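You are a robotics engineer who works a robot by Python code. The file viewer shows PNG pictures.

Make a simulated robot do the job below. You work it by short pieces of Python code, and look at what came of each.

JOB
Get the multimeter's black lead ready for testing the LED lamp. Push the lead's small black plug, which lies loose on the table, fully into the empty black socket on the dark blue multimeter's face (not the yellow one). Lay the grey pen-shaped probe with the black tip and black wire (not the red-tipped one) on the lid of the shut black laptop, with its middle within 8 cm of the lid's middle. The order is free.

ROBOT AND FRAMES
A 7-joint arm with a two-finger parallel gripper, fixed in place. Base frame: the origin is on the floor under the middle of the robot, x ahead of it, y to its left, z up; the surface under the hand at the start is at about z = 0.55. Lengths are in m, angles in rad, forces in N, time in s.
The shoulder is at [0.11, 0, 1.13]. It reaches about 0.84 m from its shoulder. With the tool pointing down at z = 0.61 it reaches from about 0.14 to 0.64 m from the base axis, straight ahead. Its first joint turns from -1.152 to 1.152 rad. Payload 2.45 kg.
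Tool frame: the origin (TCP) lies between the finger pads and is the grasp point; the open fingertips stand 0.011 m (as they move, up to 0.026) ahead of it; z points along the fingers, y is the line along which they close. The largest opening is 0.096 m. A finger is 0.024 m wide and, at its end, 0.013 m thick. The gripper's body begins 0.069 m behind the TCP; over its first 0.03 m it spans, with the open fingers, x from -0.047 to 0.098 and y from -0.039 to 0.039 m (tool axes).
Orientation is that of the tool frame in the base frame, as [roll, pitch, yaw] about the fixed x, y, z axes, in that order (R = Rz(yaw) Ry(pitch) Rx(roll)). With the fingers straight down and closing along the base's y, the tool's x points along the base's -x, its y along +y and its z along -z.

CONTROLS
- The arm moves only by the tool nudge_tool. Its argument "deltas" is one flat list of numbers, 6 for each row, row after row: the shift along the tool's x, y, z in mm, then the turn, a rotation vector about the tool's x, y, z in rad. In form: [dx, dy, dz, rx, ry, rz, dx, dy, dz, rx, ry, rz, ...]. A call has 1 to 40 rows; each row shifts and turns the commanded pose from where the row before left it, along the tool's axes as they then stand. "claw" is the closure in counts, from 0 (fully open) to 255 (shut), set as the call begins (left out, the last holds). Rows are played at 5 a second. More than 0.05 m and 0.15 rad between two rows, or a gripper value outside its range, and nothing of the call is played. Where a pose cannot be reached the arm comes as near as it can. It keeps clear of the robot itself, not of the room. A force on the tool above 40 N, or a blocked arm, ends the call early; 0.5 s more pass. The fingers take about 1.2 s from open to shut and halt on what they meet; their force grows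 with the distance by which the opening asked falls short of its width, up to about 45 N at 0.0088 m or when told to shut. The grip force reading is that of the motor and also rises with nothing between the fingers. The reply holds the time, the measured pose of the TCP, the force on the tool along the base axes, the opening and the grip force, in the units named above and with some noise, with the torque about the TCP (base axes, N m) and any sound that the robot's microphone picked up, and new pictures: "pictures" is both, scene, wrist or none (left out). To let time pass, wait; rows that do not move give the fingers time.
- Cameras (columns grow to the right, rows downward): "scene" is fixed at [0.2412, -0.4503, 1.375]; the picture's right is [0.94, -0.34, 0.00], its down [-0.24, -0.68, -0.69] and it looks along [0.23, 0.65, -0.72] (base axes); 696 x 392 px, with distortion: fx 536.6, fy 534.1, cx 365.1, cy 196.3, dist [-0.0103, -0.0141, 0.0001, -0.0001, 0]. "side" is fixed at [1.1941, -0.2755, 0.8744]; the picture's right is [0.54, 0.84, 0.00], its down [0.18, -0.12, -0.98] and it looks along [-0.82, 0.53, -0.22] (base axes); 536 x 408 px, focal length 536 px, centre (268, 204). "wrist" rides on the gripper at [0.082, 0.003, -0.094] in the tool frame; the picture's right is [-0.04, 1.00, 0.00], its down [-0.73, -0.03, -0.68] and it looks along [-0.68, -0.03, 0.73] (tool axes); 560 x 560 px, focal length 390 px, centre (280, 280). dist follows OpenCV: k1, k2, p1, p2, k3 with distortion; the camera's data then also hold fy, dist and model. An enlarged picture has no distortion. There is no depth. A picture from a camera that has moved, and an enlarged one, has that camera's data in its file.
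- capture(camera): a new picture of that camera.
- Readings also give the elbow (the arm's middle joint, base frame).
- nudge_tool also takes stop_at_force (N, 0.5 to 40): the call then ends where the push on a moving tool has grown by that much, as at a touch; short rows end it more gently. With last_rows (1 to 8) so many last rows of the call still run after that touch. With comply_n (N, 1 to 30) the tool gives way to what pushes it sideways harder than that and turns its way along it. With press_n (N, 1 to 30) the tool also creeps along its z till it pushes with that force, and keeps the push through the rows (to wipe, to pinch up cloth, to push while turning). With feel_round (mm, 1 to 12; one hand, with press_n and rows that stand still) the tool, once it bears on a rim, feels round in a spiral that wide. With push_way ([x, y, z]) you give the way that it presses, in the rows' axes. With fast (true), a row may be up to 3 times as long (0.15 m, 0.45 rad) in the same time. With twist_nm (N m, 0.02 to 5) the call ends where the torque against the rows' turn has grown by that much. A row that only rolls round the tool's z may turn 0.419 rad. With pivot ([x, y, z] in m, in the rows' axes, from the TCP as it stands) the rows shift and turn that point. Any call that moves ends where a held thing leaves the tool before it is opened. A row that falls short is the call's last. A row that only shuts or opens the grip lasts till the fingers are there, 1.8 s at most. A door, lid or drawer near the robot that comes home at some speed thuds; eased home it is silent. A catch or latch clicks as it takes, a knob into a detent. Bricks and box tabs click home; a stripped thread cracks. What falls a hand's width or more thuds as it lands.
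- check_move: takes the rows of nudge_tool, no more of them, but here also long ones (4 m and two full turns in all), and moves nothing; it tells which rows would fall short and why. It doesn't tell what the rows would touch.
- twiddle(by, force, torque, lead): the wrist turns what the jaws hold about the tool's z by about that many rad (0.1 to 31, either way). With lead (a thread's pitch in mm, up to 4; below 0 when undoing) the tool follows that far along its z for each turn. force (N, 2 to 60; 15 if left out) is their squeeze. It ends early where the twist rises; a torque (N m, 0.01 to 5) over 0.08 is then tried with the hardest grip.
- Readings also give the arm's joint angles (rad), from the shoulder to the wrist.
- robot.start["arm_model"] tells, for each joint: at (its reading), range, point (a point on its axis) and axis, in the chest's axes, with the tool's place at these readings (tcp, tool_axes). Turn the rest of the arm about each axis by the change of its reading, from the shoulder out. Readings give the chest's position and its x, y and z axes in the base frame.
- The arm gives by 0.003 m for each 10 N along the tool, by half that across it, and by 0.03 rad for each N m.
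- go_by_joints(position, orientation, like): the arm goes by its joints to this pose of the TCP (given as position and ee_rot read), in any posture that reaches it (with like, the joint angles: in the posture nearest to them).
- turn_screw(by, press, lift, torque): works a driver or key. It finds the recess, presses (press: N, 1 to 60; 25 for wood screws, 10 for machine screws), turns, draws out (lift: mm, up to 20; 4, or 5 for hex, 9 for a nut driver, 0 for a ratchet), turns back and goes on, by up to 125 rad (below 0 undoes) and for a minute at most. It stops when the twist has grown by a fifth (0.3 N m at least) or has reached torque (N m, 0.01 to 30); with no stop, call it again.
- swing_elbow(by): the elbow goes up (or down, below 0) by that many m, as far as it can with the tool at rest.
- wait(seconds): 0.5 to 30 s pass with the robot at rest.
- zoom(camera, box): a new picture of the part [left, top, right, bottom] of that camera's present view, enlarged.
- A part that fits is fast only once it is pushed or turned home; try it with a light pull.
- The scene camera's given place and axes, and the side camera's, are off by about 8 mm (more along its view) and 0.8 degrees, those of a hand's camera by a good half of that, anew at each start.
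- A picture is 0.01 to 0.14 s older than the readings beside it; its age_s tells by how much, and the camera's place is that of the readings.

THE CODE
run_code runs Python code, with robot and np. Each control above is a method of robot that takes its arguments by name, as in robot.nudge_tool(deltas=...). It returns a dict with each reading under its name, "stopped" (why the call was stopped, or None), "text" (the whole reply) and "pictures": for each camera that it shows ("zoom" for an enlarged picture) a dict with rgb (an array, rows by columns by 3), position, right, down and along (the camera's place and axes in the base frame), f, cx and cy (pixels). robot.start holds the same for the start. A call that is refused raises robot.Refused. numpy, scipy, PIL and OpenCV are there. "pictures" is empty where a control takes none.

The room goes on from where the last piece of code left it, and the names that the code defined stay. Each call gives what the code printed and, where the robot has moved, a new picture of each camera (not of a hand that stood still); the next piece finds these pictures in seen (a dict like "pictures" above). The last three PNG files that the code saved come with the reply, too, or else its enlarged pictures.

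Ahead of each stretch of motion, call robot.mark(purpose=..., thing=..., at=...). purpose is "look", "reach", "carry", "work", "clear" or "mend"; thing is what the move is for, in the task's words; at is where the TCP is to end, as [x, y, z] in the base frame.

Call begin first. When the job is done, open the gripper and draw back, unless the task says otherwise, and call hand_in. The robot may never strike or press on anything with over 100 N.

Request:
begin()

```text
The code runs in /workdir/runs/start0.
time_s: 0.0
position: [0.3902, 0.1937, 0.8753]
ee_rot: [3.141, -0.001, -3.141]
contact_force: [0.2, -1.3, 1.2]
wrist_torque: [0.01, -0.06, -0.03]
finger_gap: 0.0961
grasp_force: 0.1
joint angles: [-0.602, 0.668, 0.003, 2.155, -0.009, 0.316, 0.613]
elbow: [0.2929, 0.1249, 1.3672]
chest position: [0.1099, -0.0013, 1.1301]
chest axes: [[1.0, 0.0004, 0.0], [-0.0004, 1.0, 0.0], [0.0, 0.0, 1.0]]
at 0 s; pictures: scene, wrist, side
```

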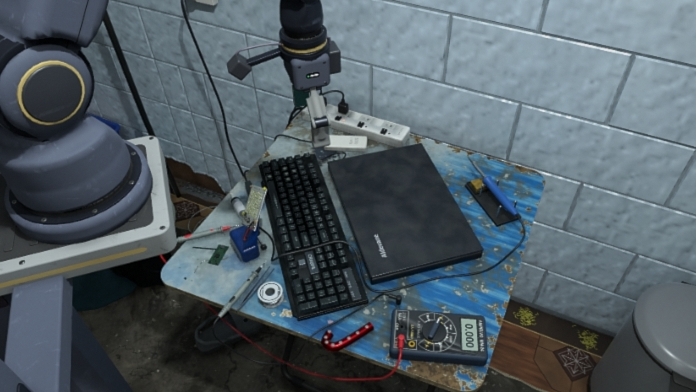

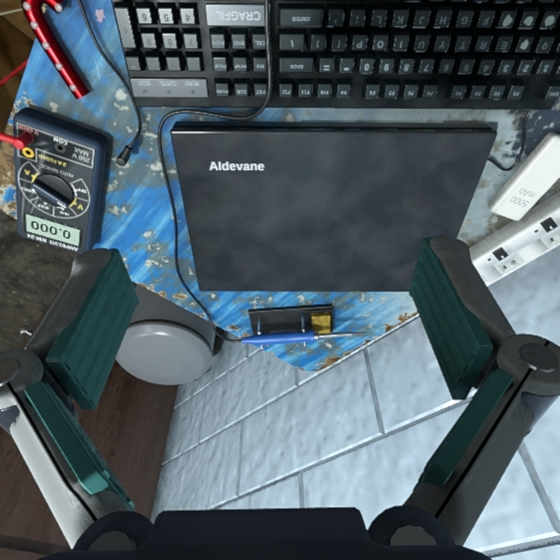

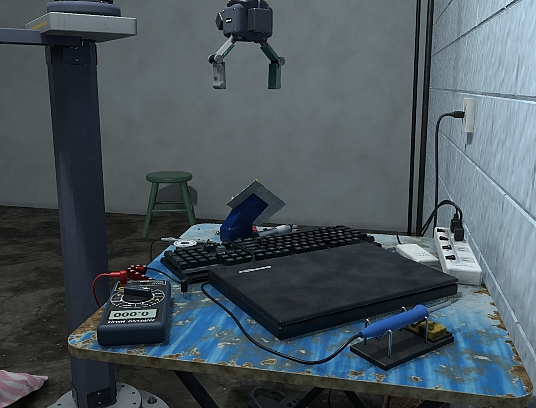

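```python
from PIL import Image
import json
print({k:(v if k not in('pictures','text') else None) for k,v in robot.start.items()})
for k,v in robot.start['pictures'].items():
    print(k,{a:b for a,b in v.items() if a!='rgb'})
Z={}
def zoom(name,cam,box,save=True):
    r=robot.zoom(camera=cam,box=box)
    p=r['pictures']['zoom']
    Z[name]=p
    if save: Image.fromarray(p['rgb']).save(name+'.png')
    print(name,p['rgb'].shape,{a:b for a,b in p.items() if a!='rgb'})
    return p
zoom('s1','scene',[360,270,500,375]);
zoom('s2','scene',[160,200,340,335]);
zoom('s3','scene',[150,130,560,392]);
```

```text
{'stopped': None, 'text': None, 'time_s': 0.0, 'position': [0.3902, 0.1937, 0.8753], 'ee_rot': [3.141, -0.001, -3.141], 'contact_force': [0.2, -1.3, 1.2], 'wrist_torque': [0.01, -0.06, -0.03], 'finger_gap': 0.0961, 'grasp_force': 0.1, 'joint angles': [-0.602, 0.668, 0.003, 2.155, -0.009, 0.316, 0.613], 'elbow': [0.2929, 0.1249, 1.3672], 'chest position': [0.1099, -0.0013, 1.1301], 'chest axes': [[1.0, 0.0004, 0.0], [-0.0004, 1.0, 0.0], [0.0, 0.0, 1.0]], 'pictures': None, 'arm_model': {'at': [-0.60144, 0.66864, 0.00401, 2.15618, -0.0082, 0.31678, 0.61191], 'range': [[-1.11701, 1.11701], [-1.46608, 2.05949], [-2.56563, 2.56563], [0.03491, 2.56563], [-2.86234, 2.86234], [-2.00713, 2.00713], [-3.00197, 3.00197]], 'point': [[0.0, 0.0, -0.116], [0.0, 0.0, 0.0], [0.0494, 0.0339, 0.0759], [0.1827, 0.1255, 0.2357], [0.2287, 0.1576, 0.1539], [0.2803, 0.1938, -0.0384], [0.2803, 0.1938, -0.1034]], 'axis': [[0.0, 0.0, -1.0], [-0.5658, 0.8245, 0.0], [0.5112, 0.3508, 0.7846], [-0.5684, 0.8227, 0.0025], [0.2548, 0.179, -0.9503], [-0.5748, 0.8183, 0.0], [0.0, 0.0, -1.0]], 'slides': [False, False, False, False, False, False, False], 'tcp': [0.2803, 0.1938, -0.255], 'tool_axes': [[-1.0, -0.0004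, 0.0], [-0.0004, 1.0, 0.0], [0.0, 0.0, -1.0]]}}
scene {'position': array([ 0.2412, -0.4503,  1.375 ]), 'right': array([ 0.942 , -0.3357,  0.    ]), 'down': array([-0.2419, -0.6789, -0.6933]), 'along': array([ 0.2327,  0.653 , -0.7207]), 'f': 536.6, 'cx': 365.1, 'cy': 196.3, 'fy': 534.1, 'dist': array([-0.0103, -0.0141,  0.0001, -0.0001,  0.    ]), 'model': 'radial', 'age_s': 0.09}
wrist {'position': array([0.3081, 0.1984, 0.9669]), 'right': array([ 3.790e-02,  9.993e-01, -1.000e-04]), 'down': array([ 0.7328, -0.0277,  0.6799]), 'along': array([ 0.6793, -0.0259, -0.7334]), 'f': 389.8, 'cx': 280.0, 'cy': 280.0, 'age_s': 0.03}
side {'position': array([ 1.1941, -0.2755,  0.8744]), 'right': array([0.54  , 0.8417, 0.    ]), 'down': array([ 0.1842, -0.1182, -0.9758]), 'along': array([-0.8213,  0.5269, -0.2189]), 'f': 536.5, 'cx': 268.0, 'cy': 204.0, 'age_s': 0.099}
s1 (390, 696, 3) {'position': array([ 0.2412, -0.4503,  1.375 ]), 'right': array([ 0.942 , -0.3357,  0.    ]), 'down': array([-0.2419, -0.6789, -0.6933]), 'along': array([ 0.2327,  0.653 , -0.7207]), 'f': 1973.9, 'cx': 108.5, 'cy': -272.6, 'age_s': 0.09}
s2 (390, 696, 3) {'position': array([ 0.2412, -0.4503,  1.375 ]), 'right': array([ 0.942 , -0.3357,  0.    ]), 'down': array([-0.2419, -0.6789, -0.6933]), 'along': array([ 0.2327,  0.653 , -0.7207]), 'f': 1536.7, 'cx': 678.3, 'cy': -10.8, 'age_s': 0.09}
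s3 (390, 696, 3) {'position': array([ 0.2412, -0.4503,  1.375 ]), 'right': array([ 0.942 , -0.3357,  0.    ]), 'down': array([-0.2419, -0.6789, -0.6933]), 'along': array([ 0.2327,  0.653 , -0.7207]), 'f': 791.1, 'cx': 362.8, 'cy': 98.3, 'age_s': 0.09}
at 0 s; pictures: s1.png, s2.png, s3.png
```

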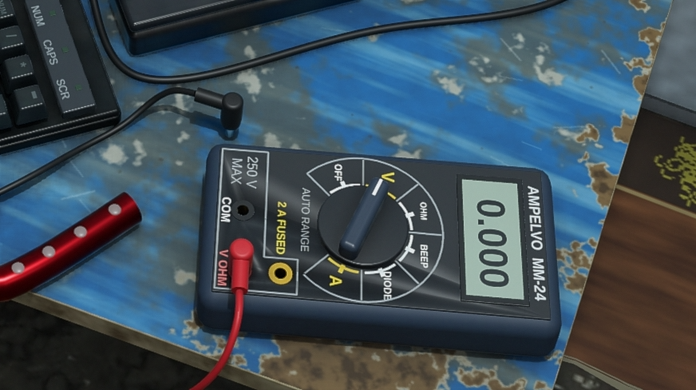

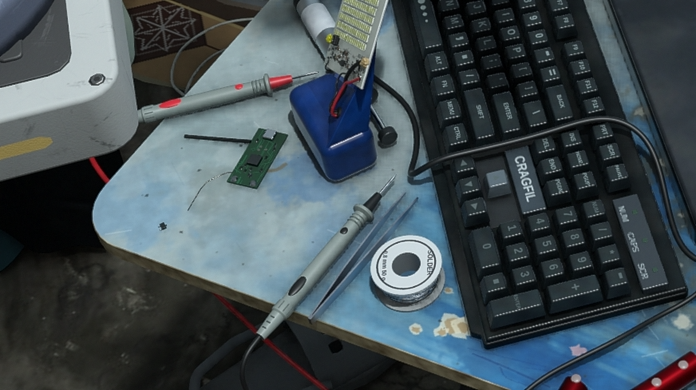

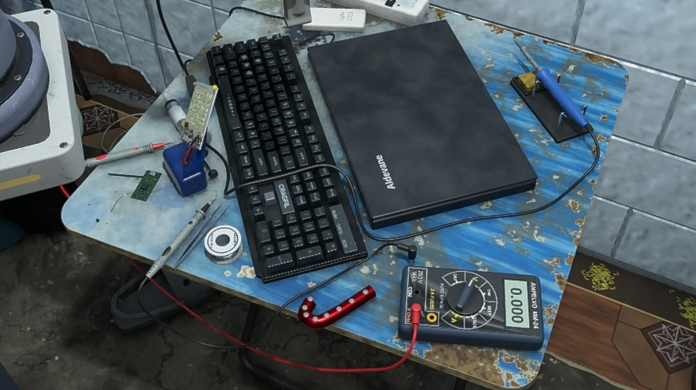

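```python
zoom('p1','scene',[375,280,425,315]);
zoom('p2','wrist',[0,100,150,200]);
zoom('p3','side',[100,250,210,320]);
```

```text
p1 (390, 696, 3) {'position': array([ 0.2412, -0.4503,  1.375 ]), 'right': array([ 0.942 , -0.3357,  0.    ]), 'down': array([-0.2419, -0.6789, -0.6933]), 'along': array([ 0.2327,  0.653 , -0.7207]), 'f': 5935.9, 'cx': -38.3, 'cy': -930.2, 'age_s': 0.09}
p2 (560, 560, 3) {'position': array([0.3081, 0.1984, 0.9669]), 'right': array([ 3.790e-02,  9.993e-01, -1.000e-04]), 'down': array([ 0.7328, -0.0277,  0.6799]), 'along': array([ 0.6793, -0.0259, -0.7334]), 'f': 1455.2, 'cx': 1045.3, 'cy': 765.3, 'age_s': 0.03}
p3 (408, 536, 3) {'position': array([ 1.1941, -0.2755,  0.8744]), 'right': array([0.54  , 0.8417, 0.    ]), 'down': array([ 0.1842, -0.1182, -0.9758]), 'along': array([-0.8213,  0.5269, -0.2189]), 'f': 2614.4, 'cx': 818.6, 'cy': -190.7, 'age_s': 0.099}
at 0 s; pictures: p1.png, p2.png, p3.png
```

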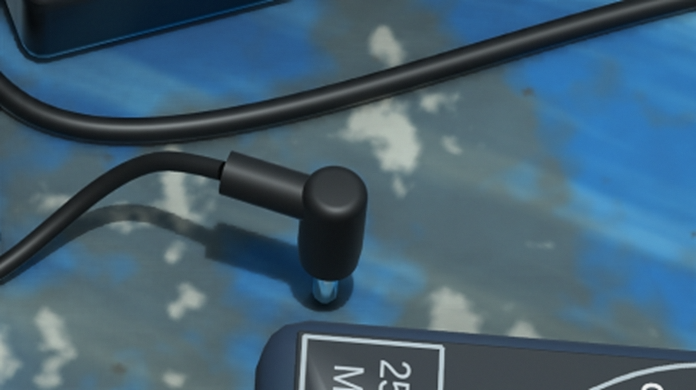

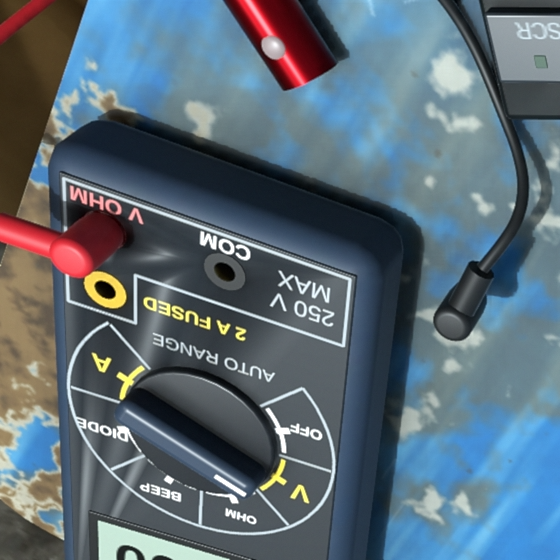

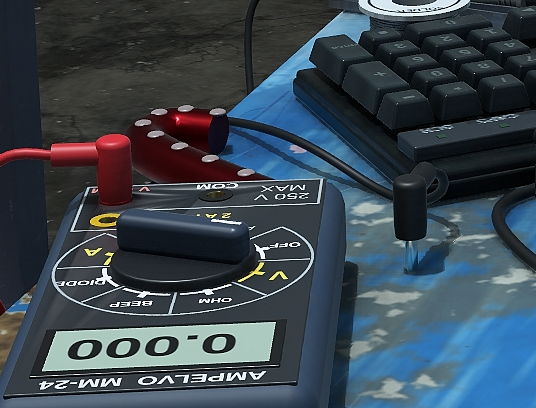

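```python
import cv2
from scipy.spatial.transform import Rotation as Rot
def ray(p,u,v):
    if 'dist' in p:
        K=np.array([[p['f'],0,p['cx']],[0,p['fy'],p['cy']],[0,0,1.]])
        x,y=cv2.undistortPoints(np.array([[[u,v]]],float),K,np.array(p['dist']))[0,0]
    else:
        x=(u-p['cx'])/p['f'];y=(v-p['cy'])/p['f']
    d=p['right']*x+p['down']*y+p['along']
    return np.array(p['position']),d/np.linalg.norm(d)
def tri(*obs):
    A=np.zeros((3,3));b=np.zeros(3);rs=[]
    for p,u,v in obs:
        o,d=ray(p,u,v);M=np.eye(3)-np.outer(d,d);A+=M;b+=M@o;rs.append((o,M))
    x=np.linalg.solve(A,b)
    return x.round(4),[round(float(np.linalg.norm(M@(x-o))),4) for o,M in rs]
def onz(p,u,v,z):
    o,d=ray(p,u,v);return (o+d*(z-o[2])/d[2]).round(4)
def proj(p,X):
    d=np.array(X)-p['position'];zz=d@p['along']
    return np.array([p['cx']+p['f']*(d@p['right'])/zz,p['cy']+p.get('fy',p['f'])*(d@p['down'])/zz]).round(1)
p1,p2,p3,s1,s2,s3=[Z[k] for k in('p1','p2','p3','s1','s2','s3')]
print('plug top',tri((p1,335,187),(p2,452,324),(p3,411,179)))
print('plug tip',tri((p1,325,298),(p3,410,272)))
print('COM',tri((s1,243,209),(p2,224,272),(p3,216,196)))
print('yellow',tri((s1,280,273),(p2,105,291),(p3,108,219)))
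print('red top',tri((s1,241,247),(p2,72,258),(p3,114,139)))
zoom('q1','scene',[205,245,295,325]);
zoom('q2','side',[140,190,300,280]);
zoom('q3','scene',[190,280,420,392]);
```

```text
plug top (array([0.4801, 0.0266, 0.5832]), [0.0108, 0.0075, 0.0056])
plug tip (array([0.473 , 0.0279, 0.548 ]), [0.0065, 0.0065])
COM (array([ 0.4623, -0.0299,  0.5839]), [0.0108, 0.0079, 0.0057])
yellow (array([ 0.4656, -0.0645,  0.5847]), [0.0113, 0.0082, 0.0059])
red top (array([ 0.4492, -0.0562,  0.6029]), [0.011, 0.0078, 0.0059])
q1 (390, 696, 3) {'position': array([ 0.2412, -0.4503,  1.375 ]), 'right': array([ 0.942 , -0.3357,  0.    ]), 'down': array([-0.2419, -0.6789, -0.6933]), 'along': array([ 0.2327,  0.653 , -0.7207]), 'f': 2595.8, 'cx': 905.3, 'cy': -236.9, 'age_s': 0.09}
q2 (408, 536, 3) {'position': array([ 1.1941, -0.2755,  0.8744]), 'right': array([0.54  , 0.8417, 0.    ]), 'down': array([ 0.1842, -0.1182, -0.9758]), 'along': array([-0.8213,  0.5269, -0.2189]), 'f': 1797.4, 'cx': 428.8, 'cy': 100.1, 'age_s': 0.099}
q3 (390, 696, 3) {'position': array([ 0.2412, -0.4503,  1.375 ]), 'right': array([ 0.942 , -0.3357,  0.    ]), 'down': array([-0.2419, -0.6789, -0.6933]), 'along': array([ 0.2327,  0.653 , -0.7207]), 'f': 1619.5, 'cx': 530.0, 'cy': -229.8, 'age_s': 0.09}
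at 0 s; pictures: q1.png, q2.png, q3.png
```

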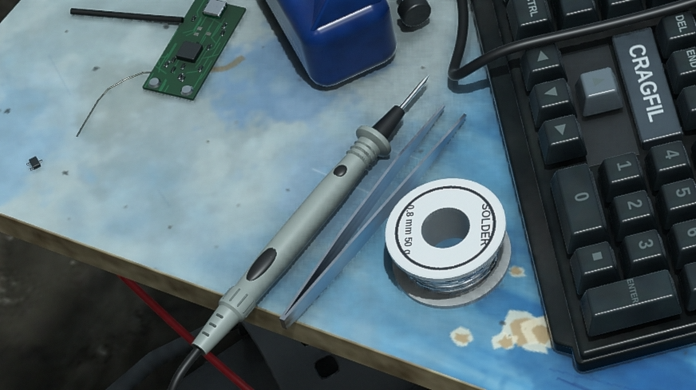

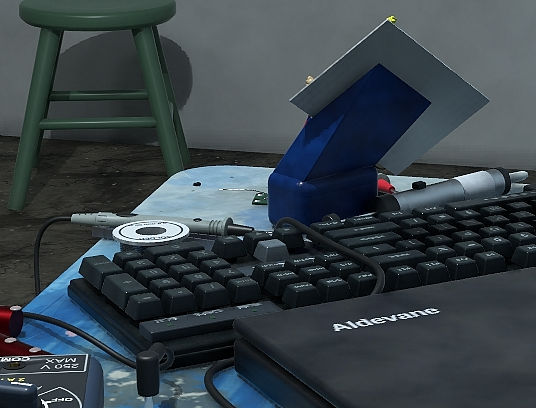

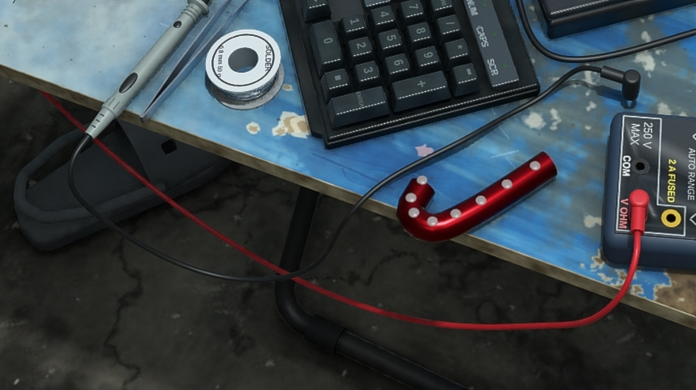

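```python
zoom('g1','side',[190,10,310,100]);
zoom('g2','scene',[270,80,370,160]);
zoom('g3','wrist',[0,0,560,560]);
```

```text
g1 (408, 536, 3) {'position': array([ 1.1941, -0.2755,  0.8744]), 'right': array([0.54  , 0.8417, 0.    ]), 'down': array([ 0.1842, -0.1182, -0.9758]), 'along': array([-0.8213,  0.5269, -0.2189]), 'f': 2396.5, 'cx': 348.4, 'cy': 869.5, 'age_s': 0.099}
g2 (390, 696, 3) {'position': array([ 0.2412, -0.4503,  1.375 ]), 'right': array([ 0.942 , -0.3357,  0.    ]), 'down': array([-0.2419, -0.6789, -0.6933]), 'along': array([ 0.2327,  0.653 , -0.7207]), 'f': 2598.5, 'cx': 566.5, 'cy': 566.1, 'age_s': 0.09}
g3 (560, 560, 3) {'position': array([0.3081, 0.1984, 0.9669]), 'right': array([ 3.790e-02,  9.993e-01, -1.000e-04]), 'down': array([ 0.7328, -0.0277,  0.6799]), 'along': array([ 0.6793, -0.0259, -0.7334]), 'f': 389.8, 'cx': 280.0, 'cy': 280.0, 'age_s': 0.03}
at 0 s; pictures: g1.png, g2.png, g3.png
```

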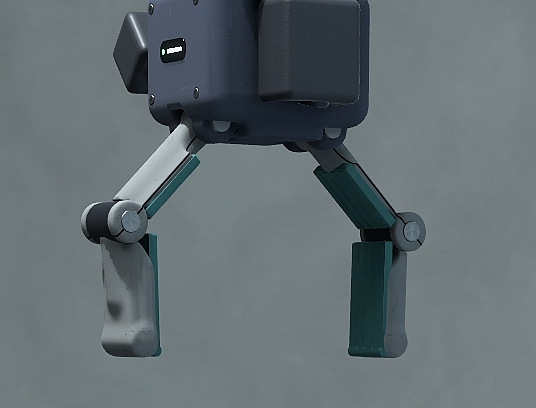

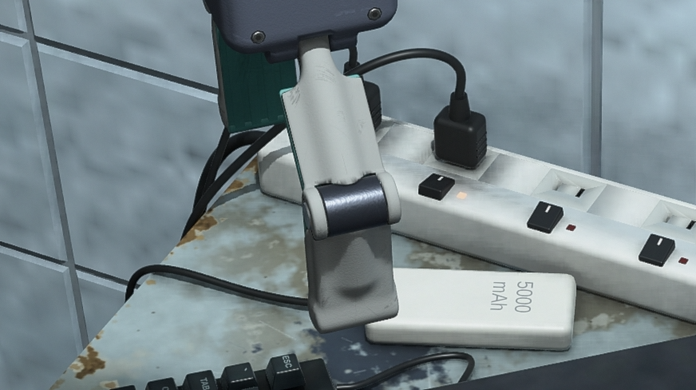

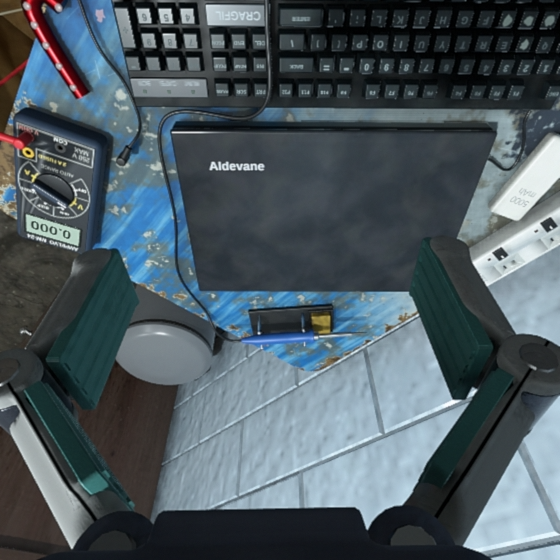

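```python
g1,g2,g3=Z['g1'],Z['g2'],Z['g3']
T0=np.array([0.3902,0.1937,0.8753])
for sx in(-1,1):
  for sy in(-1,1):
    X=T0+[sx*0.011,sy*0.048,-0.011]
    print(sx,sy,proj(g1,X),proj(g2,X),proj(g3,X))
zoom('w1','wrist',[20,230,220,430]);
zoom('w2','wrist',[350,220,550,420]);
zoom('l1','side',[190,220,480,380]);
```

```text
-1 -1 [119.  359.8] [335.8 289.8] [124.1 229.5]
-1 1 [336.4 358.3] [254.5 111.4] [426.4 220. ]
1 -1 [146.8 360.3] [405.1 274.2] [143.1 279.8]
1 1 [366.9 358.8] [319.2  97.9] [412.8 272.2]
w1 (560, 560, 3) {'position': array([0.3081, 0.1984, 0.9669]), 'right': array([ 3.790e-02,  9.993e-01, -1.000e-04]), 'down': array([ 0.7328, -0.0277,  0.6799]), 'along': array([ 0.6793, -0.0259, -0.7334]), 'f': 1091.4, 'cx': 728.0, 'cy': 140.0, 'age_s': 0.03}
w2 (560, 560, 3) {'position': array([0.3081, 0.1984, 0.9669]), 'right': array([ 3.790e-02,  9.993e-01, -1.000e-04]), 'down': array([ 0.7328, -0.0277,  0.6799]), 'along': array([ 0.6793, -0.0259, -0.7334]), 'f': 1091.4, 'cx': -196.0, 'cy': 168.0, 'age_s': 0.03}
l1 (408, 536, 3) {'position': array([ 1.1941, -0.2755,  0.8744]), 'right': array([0.54  , 0.8417, 0.    ]), 'down': array([ 0.1842, -0.1182, -0.9758]), 'along': array([-0.8213,  0.5269, -0.2189]), 'f': 991.7, 'cx': 144.2, 'cy': 31.0, 'age_s': 0.099}
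at 0 s; pictures: w1.png, w2.png, l1.png
```

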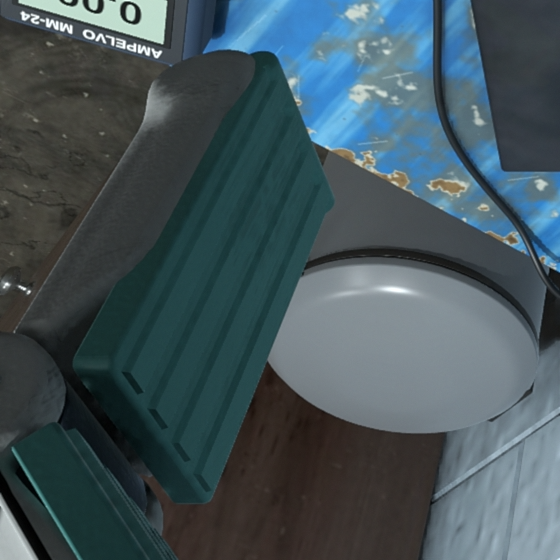

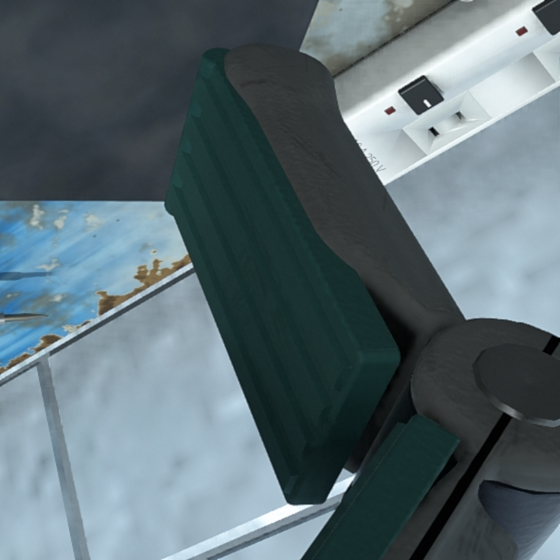

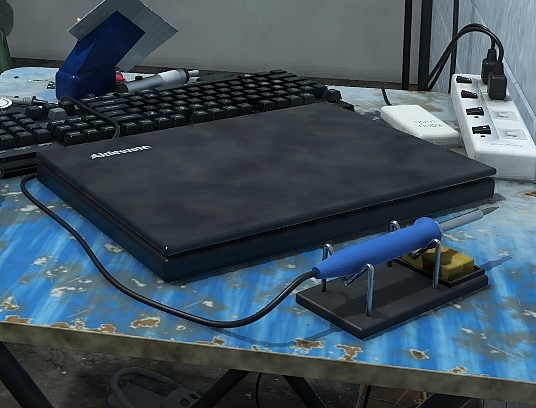

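```python
zoom('l2','scene',[315,130,545,290]);
zoom('l3','wrist',[160,110,400,350]);
zoom('l4','wrist',[340,90,560,310]);
```

```text
l2 (390, 696, 3) {'position': array([ 0.2412, -0.4503,  1.375 ]), 'right': array([ 0.942 , -0.3357,  0.    ]), 'down': array([-0.2419, -0.6789, -0.6933]), 'along': array([ 0.2327,  0.653 , -0.7207]), 'f': 1298.5, 'cx': 190.5, 'cy': 161.3, 'age_s': 0.09}
l3 (560, 560, 3) {'position': array([0.3081, 0.1984, 0.9669]), 'right': array([ 3.790e-02,  9.993e-01, -1.000e-04]), 'down': array([ 0.7328, -0.0277,  0.6799]), 'along': array([ 0.6793, -0.0259, -0.7334]), 'f': 909.5, 'cx': 280.0, 'cy': 396.7, 'age_s': 0.03}
l4 (560, 560, 3) {'position': array([0.3081, 0.1984, 0.9669]), 'right': array([ 3.790e-02,  9.993e-01, -1.000e-04]), 'down': array([ 0.7328, -0.0277,  0.6799]), 'along': array([ 0.6793, -0.0259, -0.7334]), 'f': 992.2, 'cx': -152.7, 'cy': 483.6, 'age_s': 0.03}
at 0 s; pictures: l2.png, l3.png, l4.png
```

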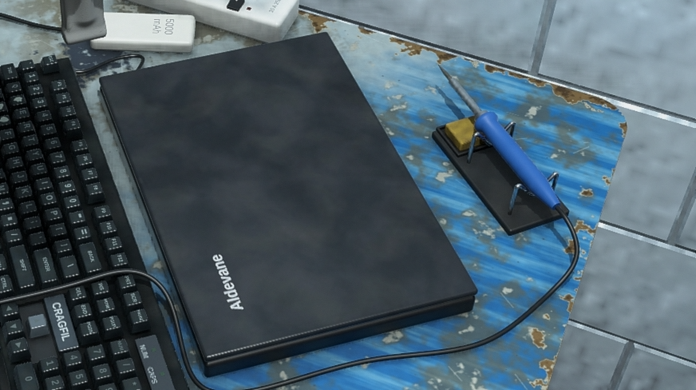

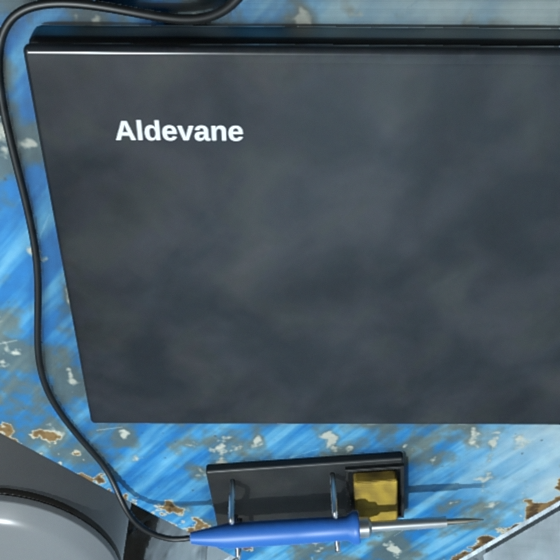

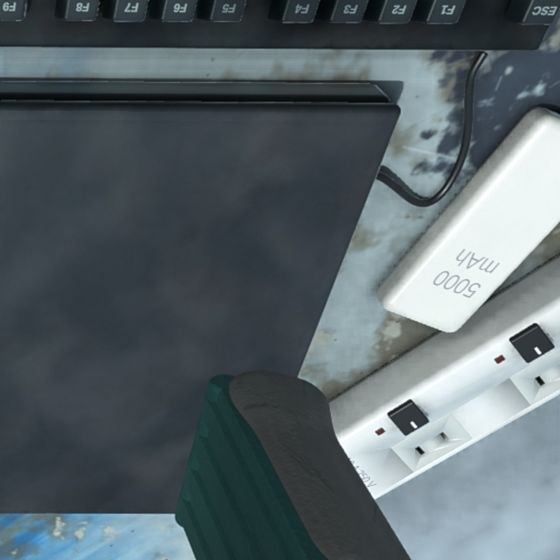

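```python
from scipy.optimize import least_squares
CAM={} ; POSE={}
def Rof(r): return Rot.from_euler('xyz',r['ee_rot']).as_matrix()
last=robot.start
for k,p in Z.items():
    CAM[k]='scene' if abs(p['position'][2]-1.375)<1e-3 else ('side' if p['position'][0]>1.1 else 'wrist')
    POSE[k]=(np.array(last['position']),Rof(last))
def zoom(name,cam,box,save=True):
    r=robot.zoom(camera=cam,box=[int(b) for b in box])
    p=r['pictures']['zoom']; Z[name]=p; CAM[name]=cam
    rr=r if 'position' in r else last
    POSE[name]=(np.array(rr['position']),Rof(rr))
    if save: Image.fromarray(p['rgb']).save(name+'.png')
    return p
CORR={c:np.zeros(6) for c in('scene','side','wrist')}
def cc(name,corr=None):
    p=dict(Z[name]); e=(corr or CORR)[CAM[name]]
    A=np.array([p['right'],p['down'],p['along']]).T
    U,_,Vt=np.linalg.svd(A);A=U@Vt
    p['position']=p['position']+A@e[:3]
    A2=A@Rot.from_rotvec(e[3:]).as_matrix()
    p['right'],p['down'],p['along']=A2.T
    return p
def projf(p,X):
    d=np.array(X)-p['position'];zz=d@p['along']
    return np.array([p['cx']+p['f']*(d@p['right'])/zz,p['cy']+p.get('fy',p['f'])*(d@p['down'])/zz])
OBS={
'plugtop':[('p1',335,187),('p2',452,324),('p3',411,179)],
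'plugtip':[('p1',325,298),('p3',410,272)],
'COM':[('s1',243,209),('p2',224,272),('p3',216,196)],
'yellow':[('s1',280,273),('p2',105,291),('p3',108,219)],
'redtop':[('s1',241,247),('p2',72,258),('p3',114,139)],
'lapA':[('l2',203,360),('l3',25,49),('l1',37,152)],
'lapB':[('l2',476,290),('l3',91,421),('l1',166,249)],
'lapC':[('l2',327,32),('l1',496,169)],
'lapD':[('l2',100,78),('l4',400,106),('l1',328,102)],
'irontip':[('l2',438,63),('l3',484,519),('l1',499,207)],
'ironend':[('l2',557,205),('l3',191,538),('l1',316,272)],
'A':[('l2',243,309),('l3',116,140),('l1',91,158)],
'probetip':[('q1',428,76),('q2',264,230)],
'proberear':[('q1',199,349),('q2',72,219)],
}
del OBS['probetip']
# pad corners: (pic,u,v,sx(tool),sy(tool),rear?)
PADS=[('w1',277,54,1,-1,0),('w1',335,204,-1,-1,0),('w1',103,366,1,-1,1),('w1',212,500,-1,-1,1),
('w2',203,52,1,1,0),('w2',165,204,-1,1,0),('w2',366,360,1,1,1),('w2',288,503,-1,1,1),
('g1',349,355,1,1,0),('g1',381,357,-1,1,0),('g1',353,243,1,1,1),('g1',383,242,-1,1,1),('g1',161,355,-1,-1,0),('g1',157,234,-1,-1,1),
('g2',229,133,1,1,0)]
PTS={}
def BA(extra=None,verbose=True):
    global CORR,PADP,SOL
    names=list(OBS)
    x0=np.concatenate([CORR['scene'],CORR['side'],CORR['wrist'],[0.011,0.011,0.044]]+[tri(*[(cc(n),u,v) for n,u,v in OBS[k]])[0] for k in names])
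    def res(x,detail=False):
        corr={'scene':x[:6],'side':x[6:12],'wrist':x[12:18]};w,tz,L=x[18:21]
        P=dict(zip(names,x[21:].reshape(-1,3)));r=[];cache={};D={}
        def C(n):
            if n not in cache: cache[n]=cc(n,corr)
            return cache[n]
        for k in names:
            for n,u,v in OBS[k]:
                e=projf(C(n),P[k])-[u,v];r+=list(e/1.5);D[k,n]=e.round(1)
        for n,u,v,sx,sy,re in PADS:
            t,R=POSE[n];e=projf(C(n),t+R@[sx*w,sy*0.048,tz-re*L])-[u,v];r+=list(e/(6 if CAM[n]=='wrist' else 2.5));D[n,sx,sy,re]=e.round(1)
        for c,s in(('scene',1),('side',1),('wrist',0.55)):
            r+=list(corr[c]/(s*np.array([.006,.006,.01,.01,.01,.01])))
        r+=[(w-.011)/.001,(tz-.011)/.001,(L-.044)/.01]
        if extra: r+=list(extra(P,C))
        return (D,P,corr) if detail else np.array(r)
    s=least_squares(res,x0,x_scale=0.01,loss='soft_l1',f_scale=2);SOL=s
    D,P,CORR=res(s.x,True);PTS.update(P);PADP=s.x[18:21]
    sd=np.sqrt(np.diag(np.linalg.inv(s.jac.T@s.jac)))[21:].reshape(-1,3)
    if verbose:
        print('cost',s.cost,{k:v.round(4) for k,v in CORR.items()},PADP.round(4))
        for k,d in zip(names,sd): print(k,P[k].round(4),d.round(4),[list(D[k,n]) for n,_,_ in OBS[k]])
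        print([ (k,list(v)) for k,v in D.items() if len(k)==4])
np.set_printoptions(suppress=True,legacy='1.25')
BA()
```

```text
cost 22.17168672946311 {'scene': array([ 0.0043, -0.0056,  0.0147,  0.0048,  0.002 ,  0.001 ]), 'side': array([-0.0004,  0.0011,  0.0052,  0.0013, -0.0034, -0.0089]), 'wrist': array([ 0.0012, -0.0056,  0.0021,  0.0041,  0.0003,  0.0045])} [0.0114 0.0106 0.0424]
plugtop [0.4804 0.0304 0.5844] [0.0017 0.0015 0.0022] [[-0.6, -0.0], [0.1, 1.2], [-0.5, 0.5]]
plugtip [0.48   0.0296 0.5542] [0.0018 0.0016 0.0023] [[0.0, 0.2], [0.4, -0.3]]
COM [ 0.4628 -0.0255  0.5846] [0.0018 0.0017 0.0022] [[0.3, 0.8], [0.6, -0.0], [-0.3, -0.6]]
yellow [ 0.4663 -0.0597  0.5851] [0.0018 0.0019 0.0023] [[0.7, -0.9], [-0.2, -0.5], [-0.1, 0.2]]
redtop [ 0.4498 -0.0515  0.6032] [0.0017 0.0018 0.0022] [[-0.4, -0.3], [-0.6, 0.2], [0.5, 0.5]]
lapA [0.4513 0.0876 0.5813] [0.0017 0.0013 0.0024] [[2.8, -2.7], [-0.5, -1.5], [-0.0, 0.5]]
lapB [0.6696 0.0763 0.5809] [0.0027 0.0017 0.0024] [[0.6, 0.5], [1.0, 0.0], [-0.7, -0.4]]
lapC [0.6861 0.3971 0.5812] [0.0027 0.0026 0.0027] [[0.0, -0.3], [-0.2, 0.2]]
lapD [0.467  0.4089 0.58  ] [0.0017 0.0018 0.0026] [[-0.9, -0.3], [0.3, 0.7], [-1.6, 1.5]]
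irontip [0.7562 0.3115 0.5914] [0.0029 0.0019 0.0025] [[0.0, 1.1], [0.3, 0.2], [0.2, -0.4]]
ironend [0.7665 0.1247 0.5919] [0.0031 0.0018 0.0025] [[-0.4, 0.7], [0.2, 0.5], [0.1, -0.0]]
A [0.4933 0.1192 0.5832] [0.0018 0.0013 0.0023] [[0.3, -0.7], [-0.9, -0.6], [1.5, 0.2]]
proberear [0.1808 0.1112 0.5602] [0.0018 0.0017 0.0027] [[0.0, 0.3], [0.4, -0.3]]
[(('w1', 1, -1, 0), [-6.1, -2.2]), (('w1', -1, -1, 0), [-5.3, -9.4]), (('w1', 1, -1, 1), [13.0, -0.5]), (('w1', -1, -1, 1), [2.4, 4.5]), (('w2', 1, 1, 0), [8.0, -2.3]), (('w2', -1, 1, 0), [7.1, -5.5]), (('w2', 1, 1, 1), [-10.6, 1.7]), (('w2', -1, 1, 1), [-4.5, 5.8]), (('g1', 1, 1, 0), [0.6, -0.3]), (('g1', -1, 1, 0), [0.5, -1.6]), (('g1', 1, 1, 1), [-2.5, 0.0]), (('g1', -1, 1, 1), [-0.3, -0.6]), (('g1', -1, -1, 0), [-0.8, -0.0]), (('g1', -1, -1, 1), [2.1, 0.3]), (('g2', 1, 1, 0), [-0.2, 0.1])]
at 0 s; pictures: none, as the robot has not moved
```

```python
def T(*o): return tri(*[(cc(n),u,v) for n,u,v in o])
print('tail end',T(('p1',226,172),('p2',481,269)))
print('red tail end',T(('s1',240,288),('p3',52,153)))
print('knob ends',T(('s1',384,183),('p2',250,482),('p3',243,228)),T(('s1',347,248),('p2',122,410),('p3',124,213)))
for nm,(u,v),z in [('tip',(428,76),.558),('collar',(373,142),.558),('rear',(199,349),.558),('bodyend',(236,302),.558),('tw rear',(286,321),.556),('tw tip1',(444,105),.553),('tw tip2',(466,114),.553),('spool',(445,226),.568),('lampcorner',(325,88),.552),('lampcorner2',(394,58),.552),('cord',(452,73),.555)]:
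    print(nm,onz(cc('q1'),u,v,z))
def topview(name,z,x0,x1,y0,y1,ppm=2000,out='top.png',grid=0.05):
    p=cc(name)
    xs=np.arange(x0,x1,1/ppm);ys=np.arange(y1,y0,-1/ppm)
    X,Y=np.meshgrid(xs,ys);d=np.stack([X,Y,np.full_like(X,z)],-1)-p['position']
    zz=d@p['along'];u=p['cx']+p['f']*(d@p['right'])/zz;v=p['cy']+p['f']*(d@p['down'])/zz
    im=cv2.remap(np.ascontiguousarray(p['rgb']),u.astype('f4'),v.astype('f4'),cv2.INTER_CUBIC)
    for x in np.arange(np.ceil(x0/grid)*grid,x1,grid):
        c=int((x-x0)*ppm);cv2.line(im,(c,0),(c,im.shape[0]),(255,255,0),1);cv2.putText(im,'%.2f'%x,(c+2,12),0,.4,(255,255,0))
    for y in np.arange(np.ceil(y0/grid)*grid,y1,grid):
        c=int((y1-y)*ppm);cv2.line(im,(0,c),(im.shape[1],c),(255,255,0),1);cv2.putText(im,'%.2f'%y,(2,c-2),0,.4,(255,255,0))
    Image.fromarray(im).save(out)
topview('s3',0.558,0.12,0.72,-0.15,0.42,1600,'top.png')
topview('q3',0.558,0.15,0.55,-0.10,0.17,2400,'top2.png')
```

```text
tail end (array([0.4668, 0.0413, 0.58  ]), [0.0, 0.0])
red tail end (array([ 0.4429, -0.0682,  0.6001]), [0.0003, 0.0003])
knob ends (array([ 0.5223, -0.0391,  0.5958]), [0.002, 0.0018, 0.0013]) (array([ 0.4951, -0.0637,  0.5969]), [0.0008, 0.0005, 0.0005])
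tip [0.284 0.205 0.558]
collar [0.2574 0.1811 0.558 ]
rear [0.1807 0.1128 0.558 ]
bodyend [0.1964 0.1279 0.558 ]
tw rear [0.2119 0.1152 0.556 ]
tw tip1 [0.287 0.193 0.553]
tw tip2 [0.294  0.1859 0.553 ]
spool [0.2745 0.1274 0.568 ]
lampcorner [0.245  0.2175 0.552 ]
lampcorner2 [0.2735 0.223  0.552 ]
cord [0.2932 0.2056 0.555 ]
at 0 s; pictures: top.png, top2.png
```

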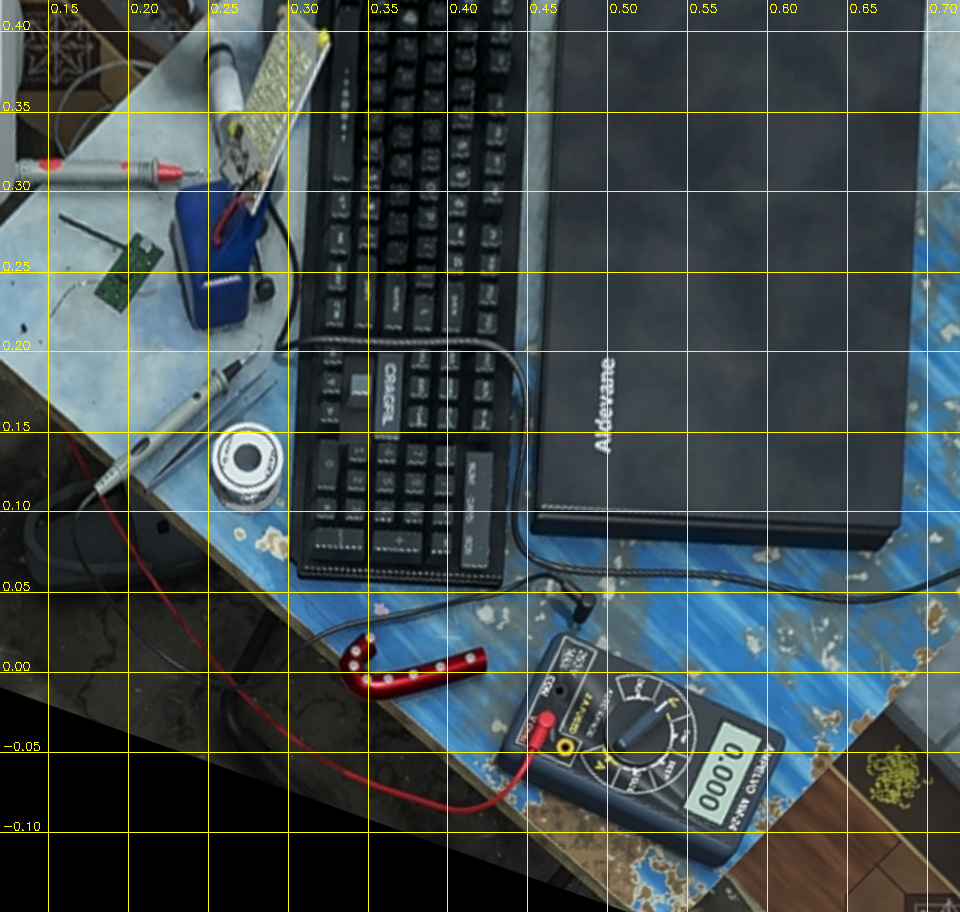

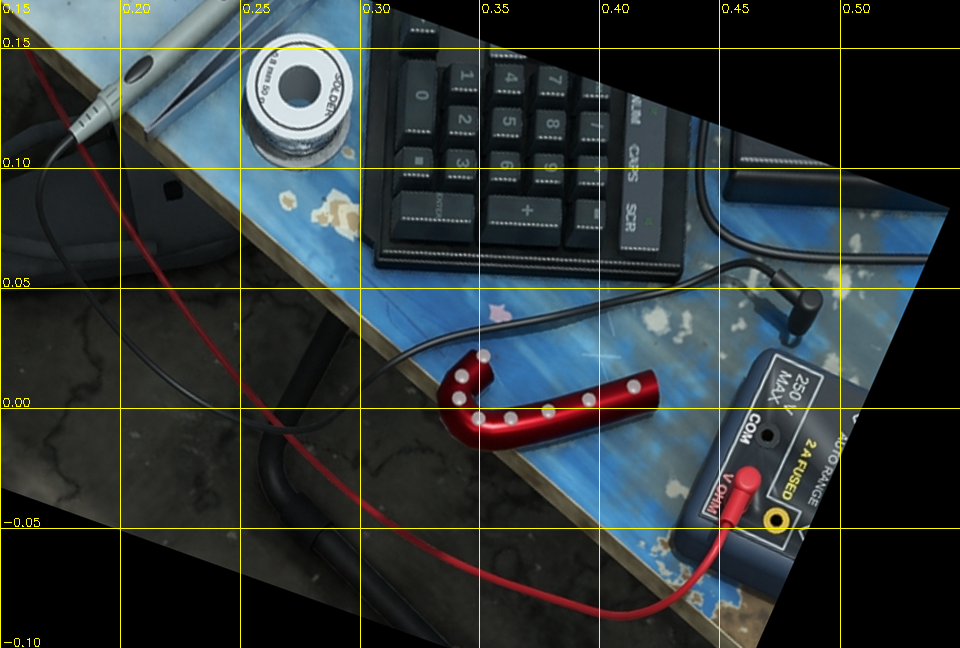

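```python
zoom('m1','wrist',[70,105,165,200]);
zoom('m2','side',[140,265,220,325]);
zoom('m3','side',[85,255,215,355]);
zoom('m4','wrist',[0,95,170,265],save=False);
```

```text
at 0 s; pictures: m1.png, m2.png, m3.png
```

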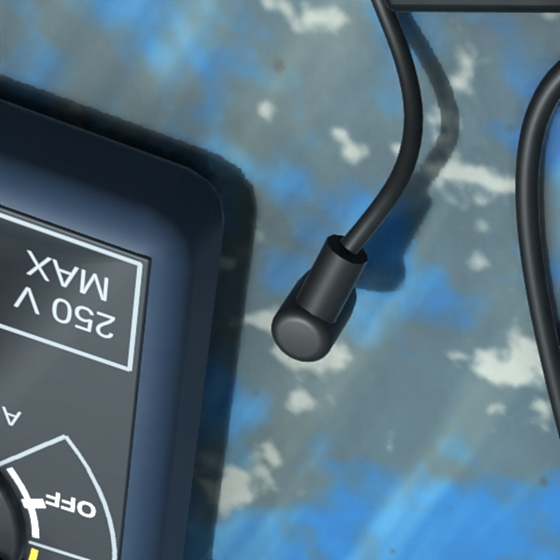

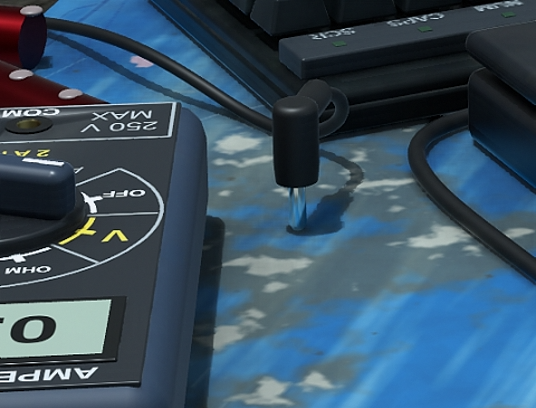

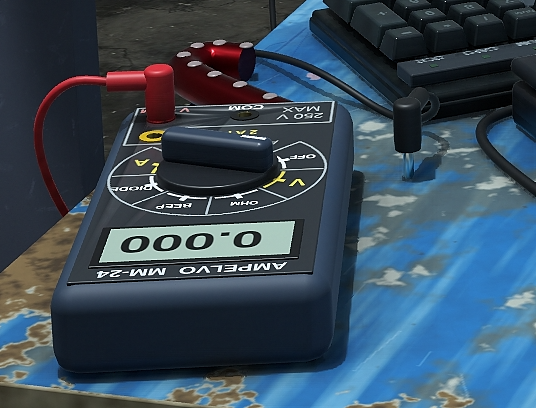

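```python
topview('m4',0.5845,0.41,0.62,-0.13,0.09,4000,'top.png',0.02)
topview('s1',0.5845,0.41,0.62,-0.13,0.09,4000,'top2.png',0.02)
topview('m4',0.556,0.41,0.62,-0.13,0.09,4000,'top3.png',0.02)
```

```text
at 0 s; pictures: top.png, top2.png, top3.png
```

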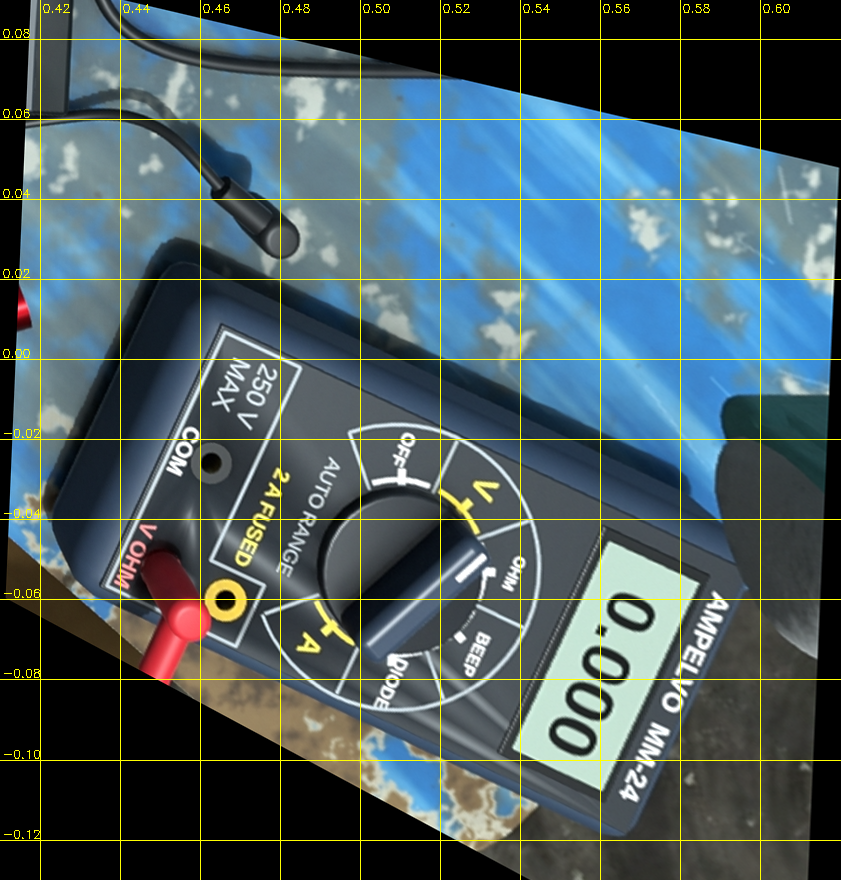

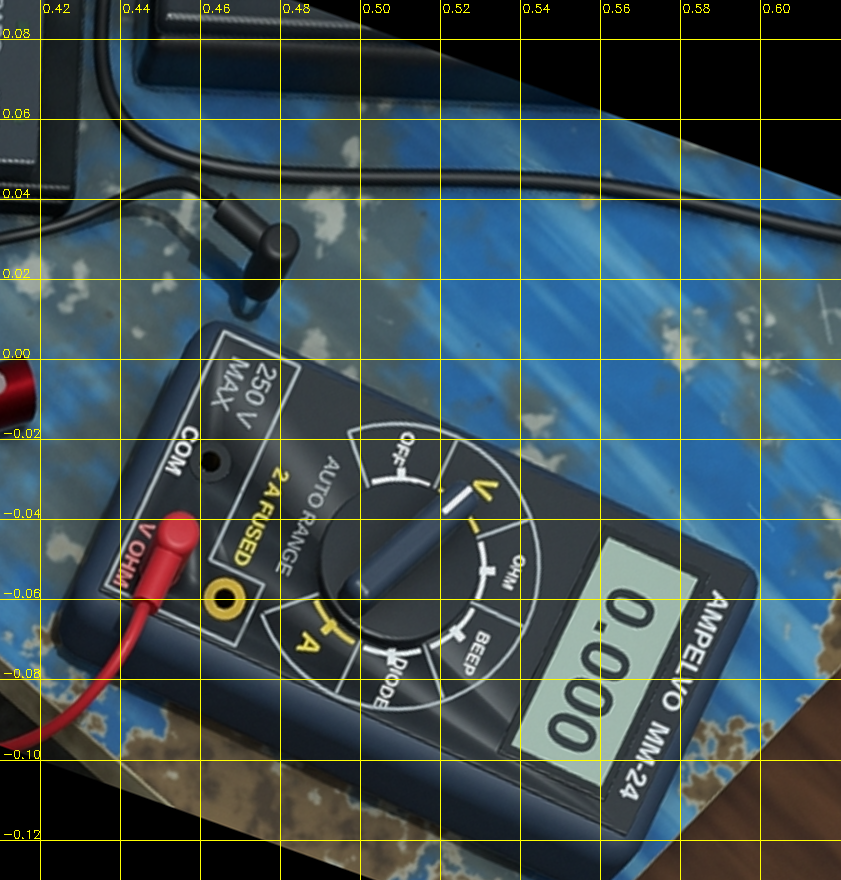

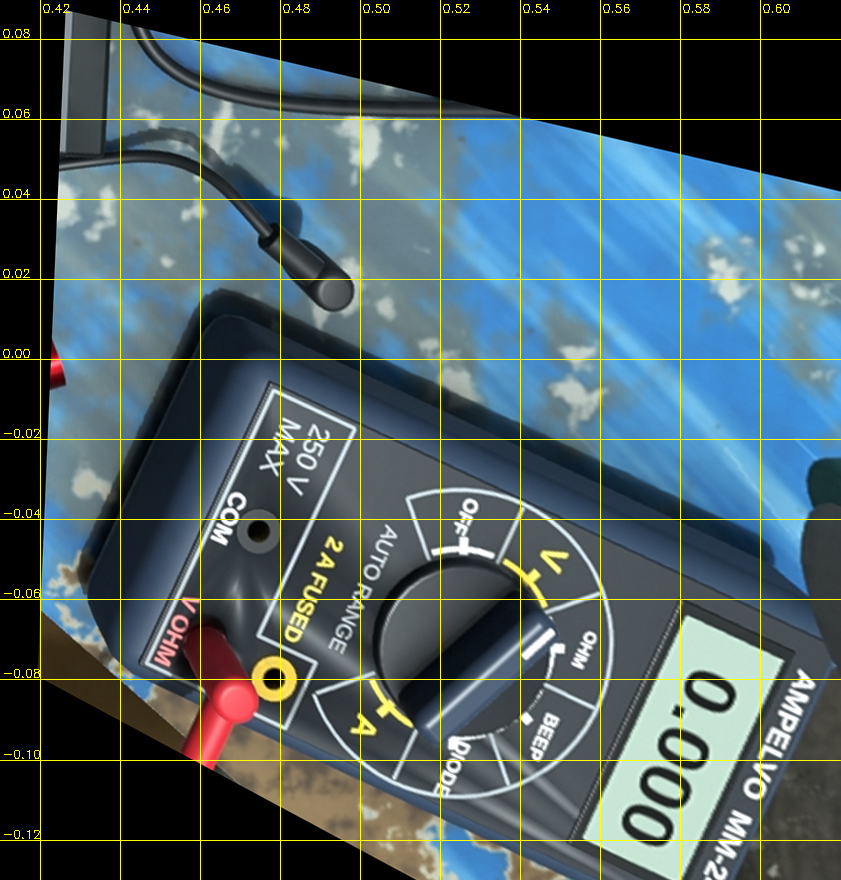

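```python
def Rdown(xdeg):
    a=np.radians(xdeg);x=np.array([np.cos(a),np.sin(a),0]);z=np.array([0,0,-1.]);return np.array([x,np.cross(z,x),z]).T
def rows_from(poses,p0=None,R0=None):
    p=np.array(last['position']) if p0 is None else p0;R=Rof(last) if R0 is None else R0;out=[]
    for q,S in poses:
        out+=list(R.T@(q-p)*1000)+list(Rot.from_matrix(R.T@S).as_rotvec());p,R=q,S
    return [float(x) for x in out]
def line(p1,R1,n,via=None,ease=True):
    p0=np.array(last['position']);R0=Rof(last);p1=np.array(p1,float)
    if R1 is None:R1=R0
    rv=Rot.from_matrix(R0.T@R1).as_rotvec();out=[]
    for i in range(1,n+1):
        s=i/n
        if ease:s=s*s*(3-2*s)
        P=[p0]+[np.array(v,float) for v in (via or [])]+[p1]
        while len(P)>1:P=[a*(1-s)+b*s for a,b in zip(P,P[1:])]
        out.append((P[0],R0@Rot.from_rotvec(rv*s).as_matrix()))
    return out
def show(r):
    print({k:r.get(k) for k in('stopped','time_s','position','ee_rot','contact_force','wrist_torque','finger_gap','grasp_force','joint angles')});print(r['text'].splitlines()[-1]);
    ex=[k for k in r if k not in robot.start]
    if ex: print({k:r[k] for k in ex})
def go(rows,**kw):
    global last
    last=robot.nudge_tool(deltas=rows,**kw);show(last);return last
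n_=np.array([0.454,0.891,0])
plug=np.array([0.4802,0.0300,0.5844])
hov=plug+0.0013*n_;hov[2]=0.628
rows=rows_from(line(hov,Rdown(152.5),14,via=[[hov[0],hov[1],0.76]]))
print(np.abs(np.array(rows).reshape(-1,6)).max(0))
c=robot.check_move(deltas=rows);print(c['text'])
```

```text
[15.08733557 21.60164833 26.49577647  0.00003628  0.00011951  0.05113808]
every row is in reach
at 0 s; pictures: scene, wrist, side
```

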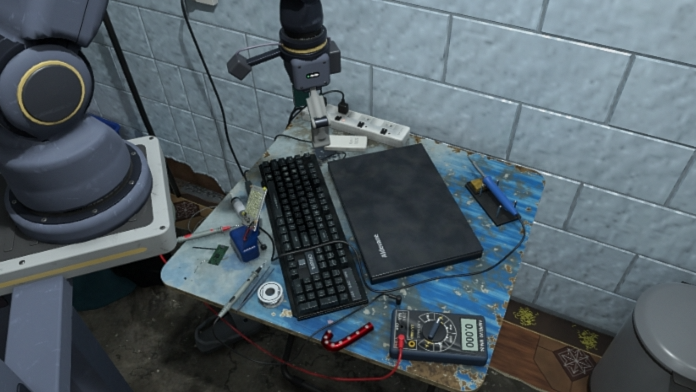

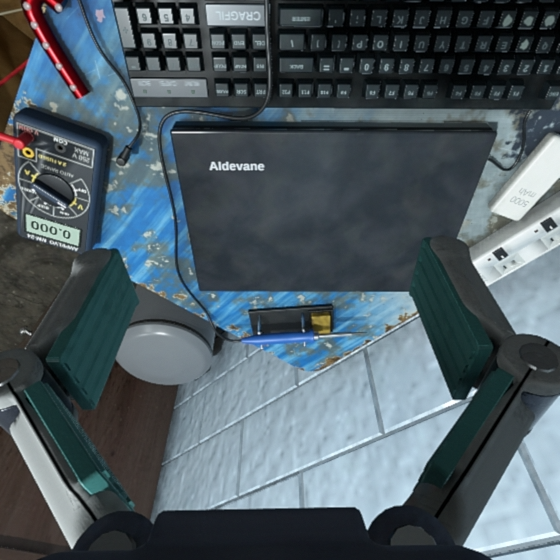

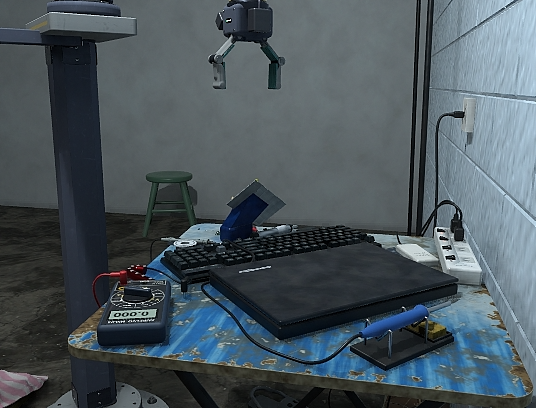

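```python
robot.mark(purpose='reach',thing='small black plug',at=[float(hov[0]),float(hov[1]),0.598])
go(rows,claw=212)
def zat(name,cam,X,w,h=None,save=True):
    p=robot.capture(camera=cam)['pictures'][cam];Z['_']=p;CAM['_']=cam
    u,v=projf(cc('_'),X);h=h or w;H,W=p['rgb'].shape[:2]
    l=int(np.clip(u-w/2,0,W-w));t=int(np.clip(v-h/2,0,H-h))
    return zoom(name,cam,[l,t,l+w,t+h],save)
zat('a1','side',plug+[0,0,0.012],88,68);zat('a2','scene',plug+[0,0,0.015],110,62);zat('a3','wrist',plug,200);
```

```text
{'stopped': None, 'time_s': 3.2, 'position': [0.4822, 0.0315, 0.6276], 'ee_rot': [-3.137, 0.002, 2.661], 'contact_force': [0.6, -0.9, -0.5], 'wrist_torque': [0.0, 0.0, 0.0], 'finger_gap': 0.0163, 'grasp_force': 0.1, 'joint angles': [-0.091, 1.456, -0.007, 1.613, 0.052, 0.073, 0.52]}
chest axes: [[1.0, 0.0, 0.0], [0.0, 1.0, 0.0], [0.0, 0.0, 1.0]]
{"joints allow a turn about the tool's z of": [3.665, -4.712]}
at 3 s; pictures: scene, wrist, side, a1.png, a2.png, a3.png
```

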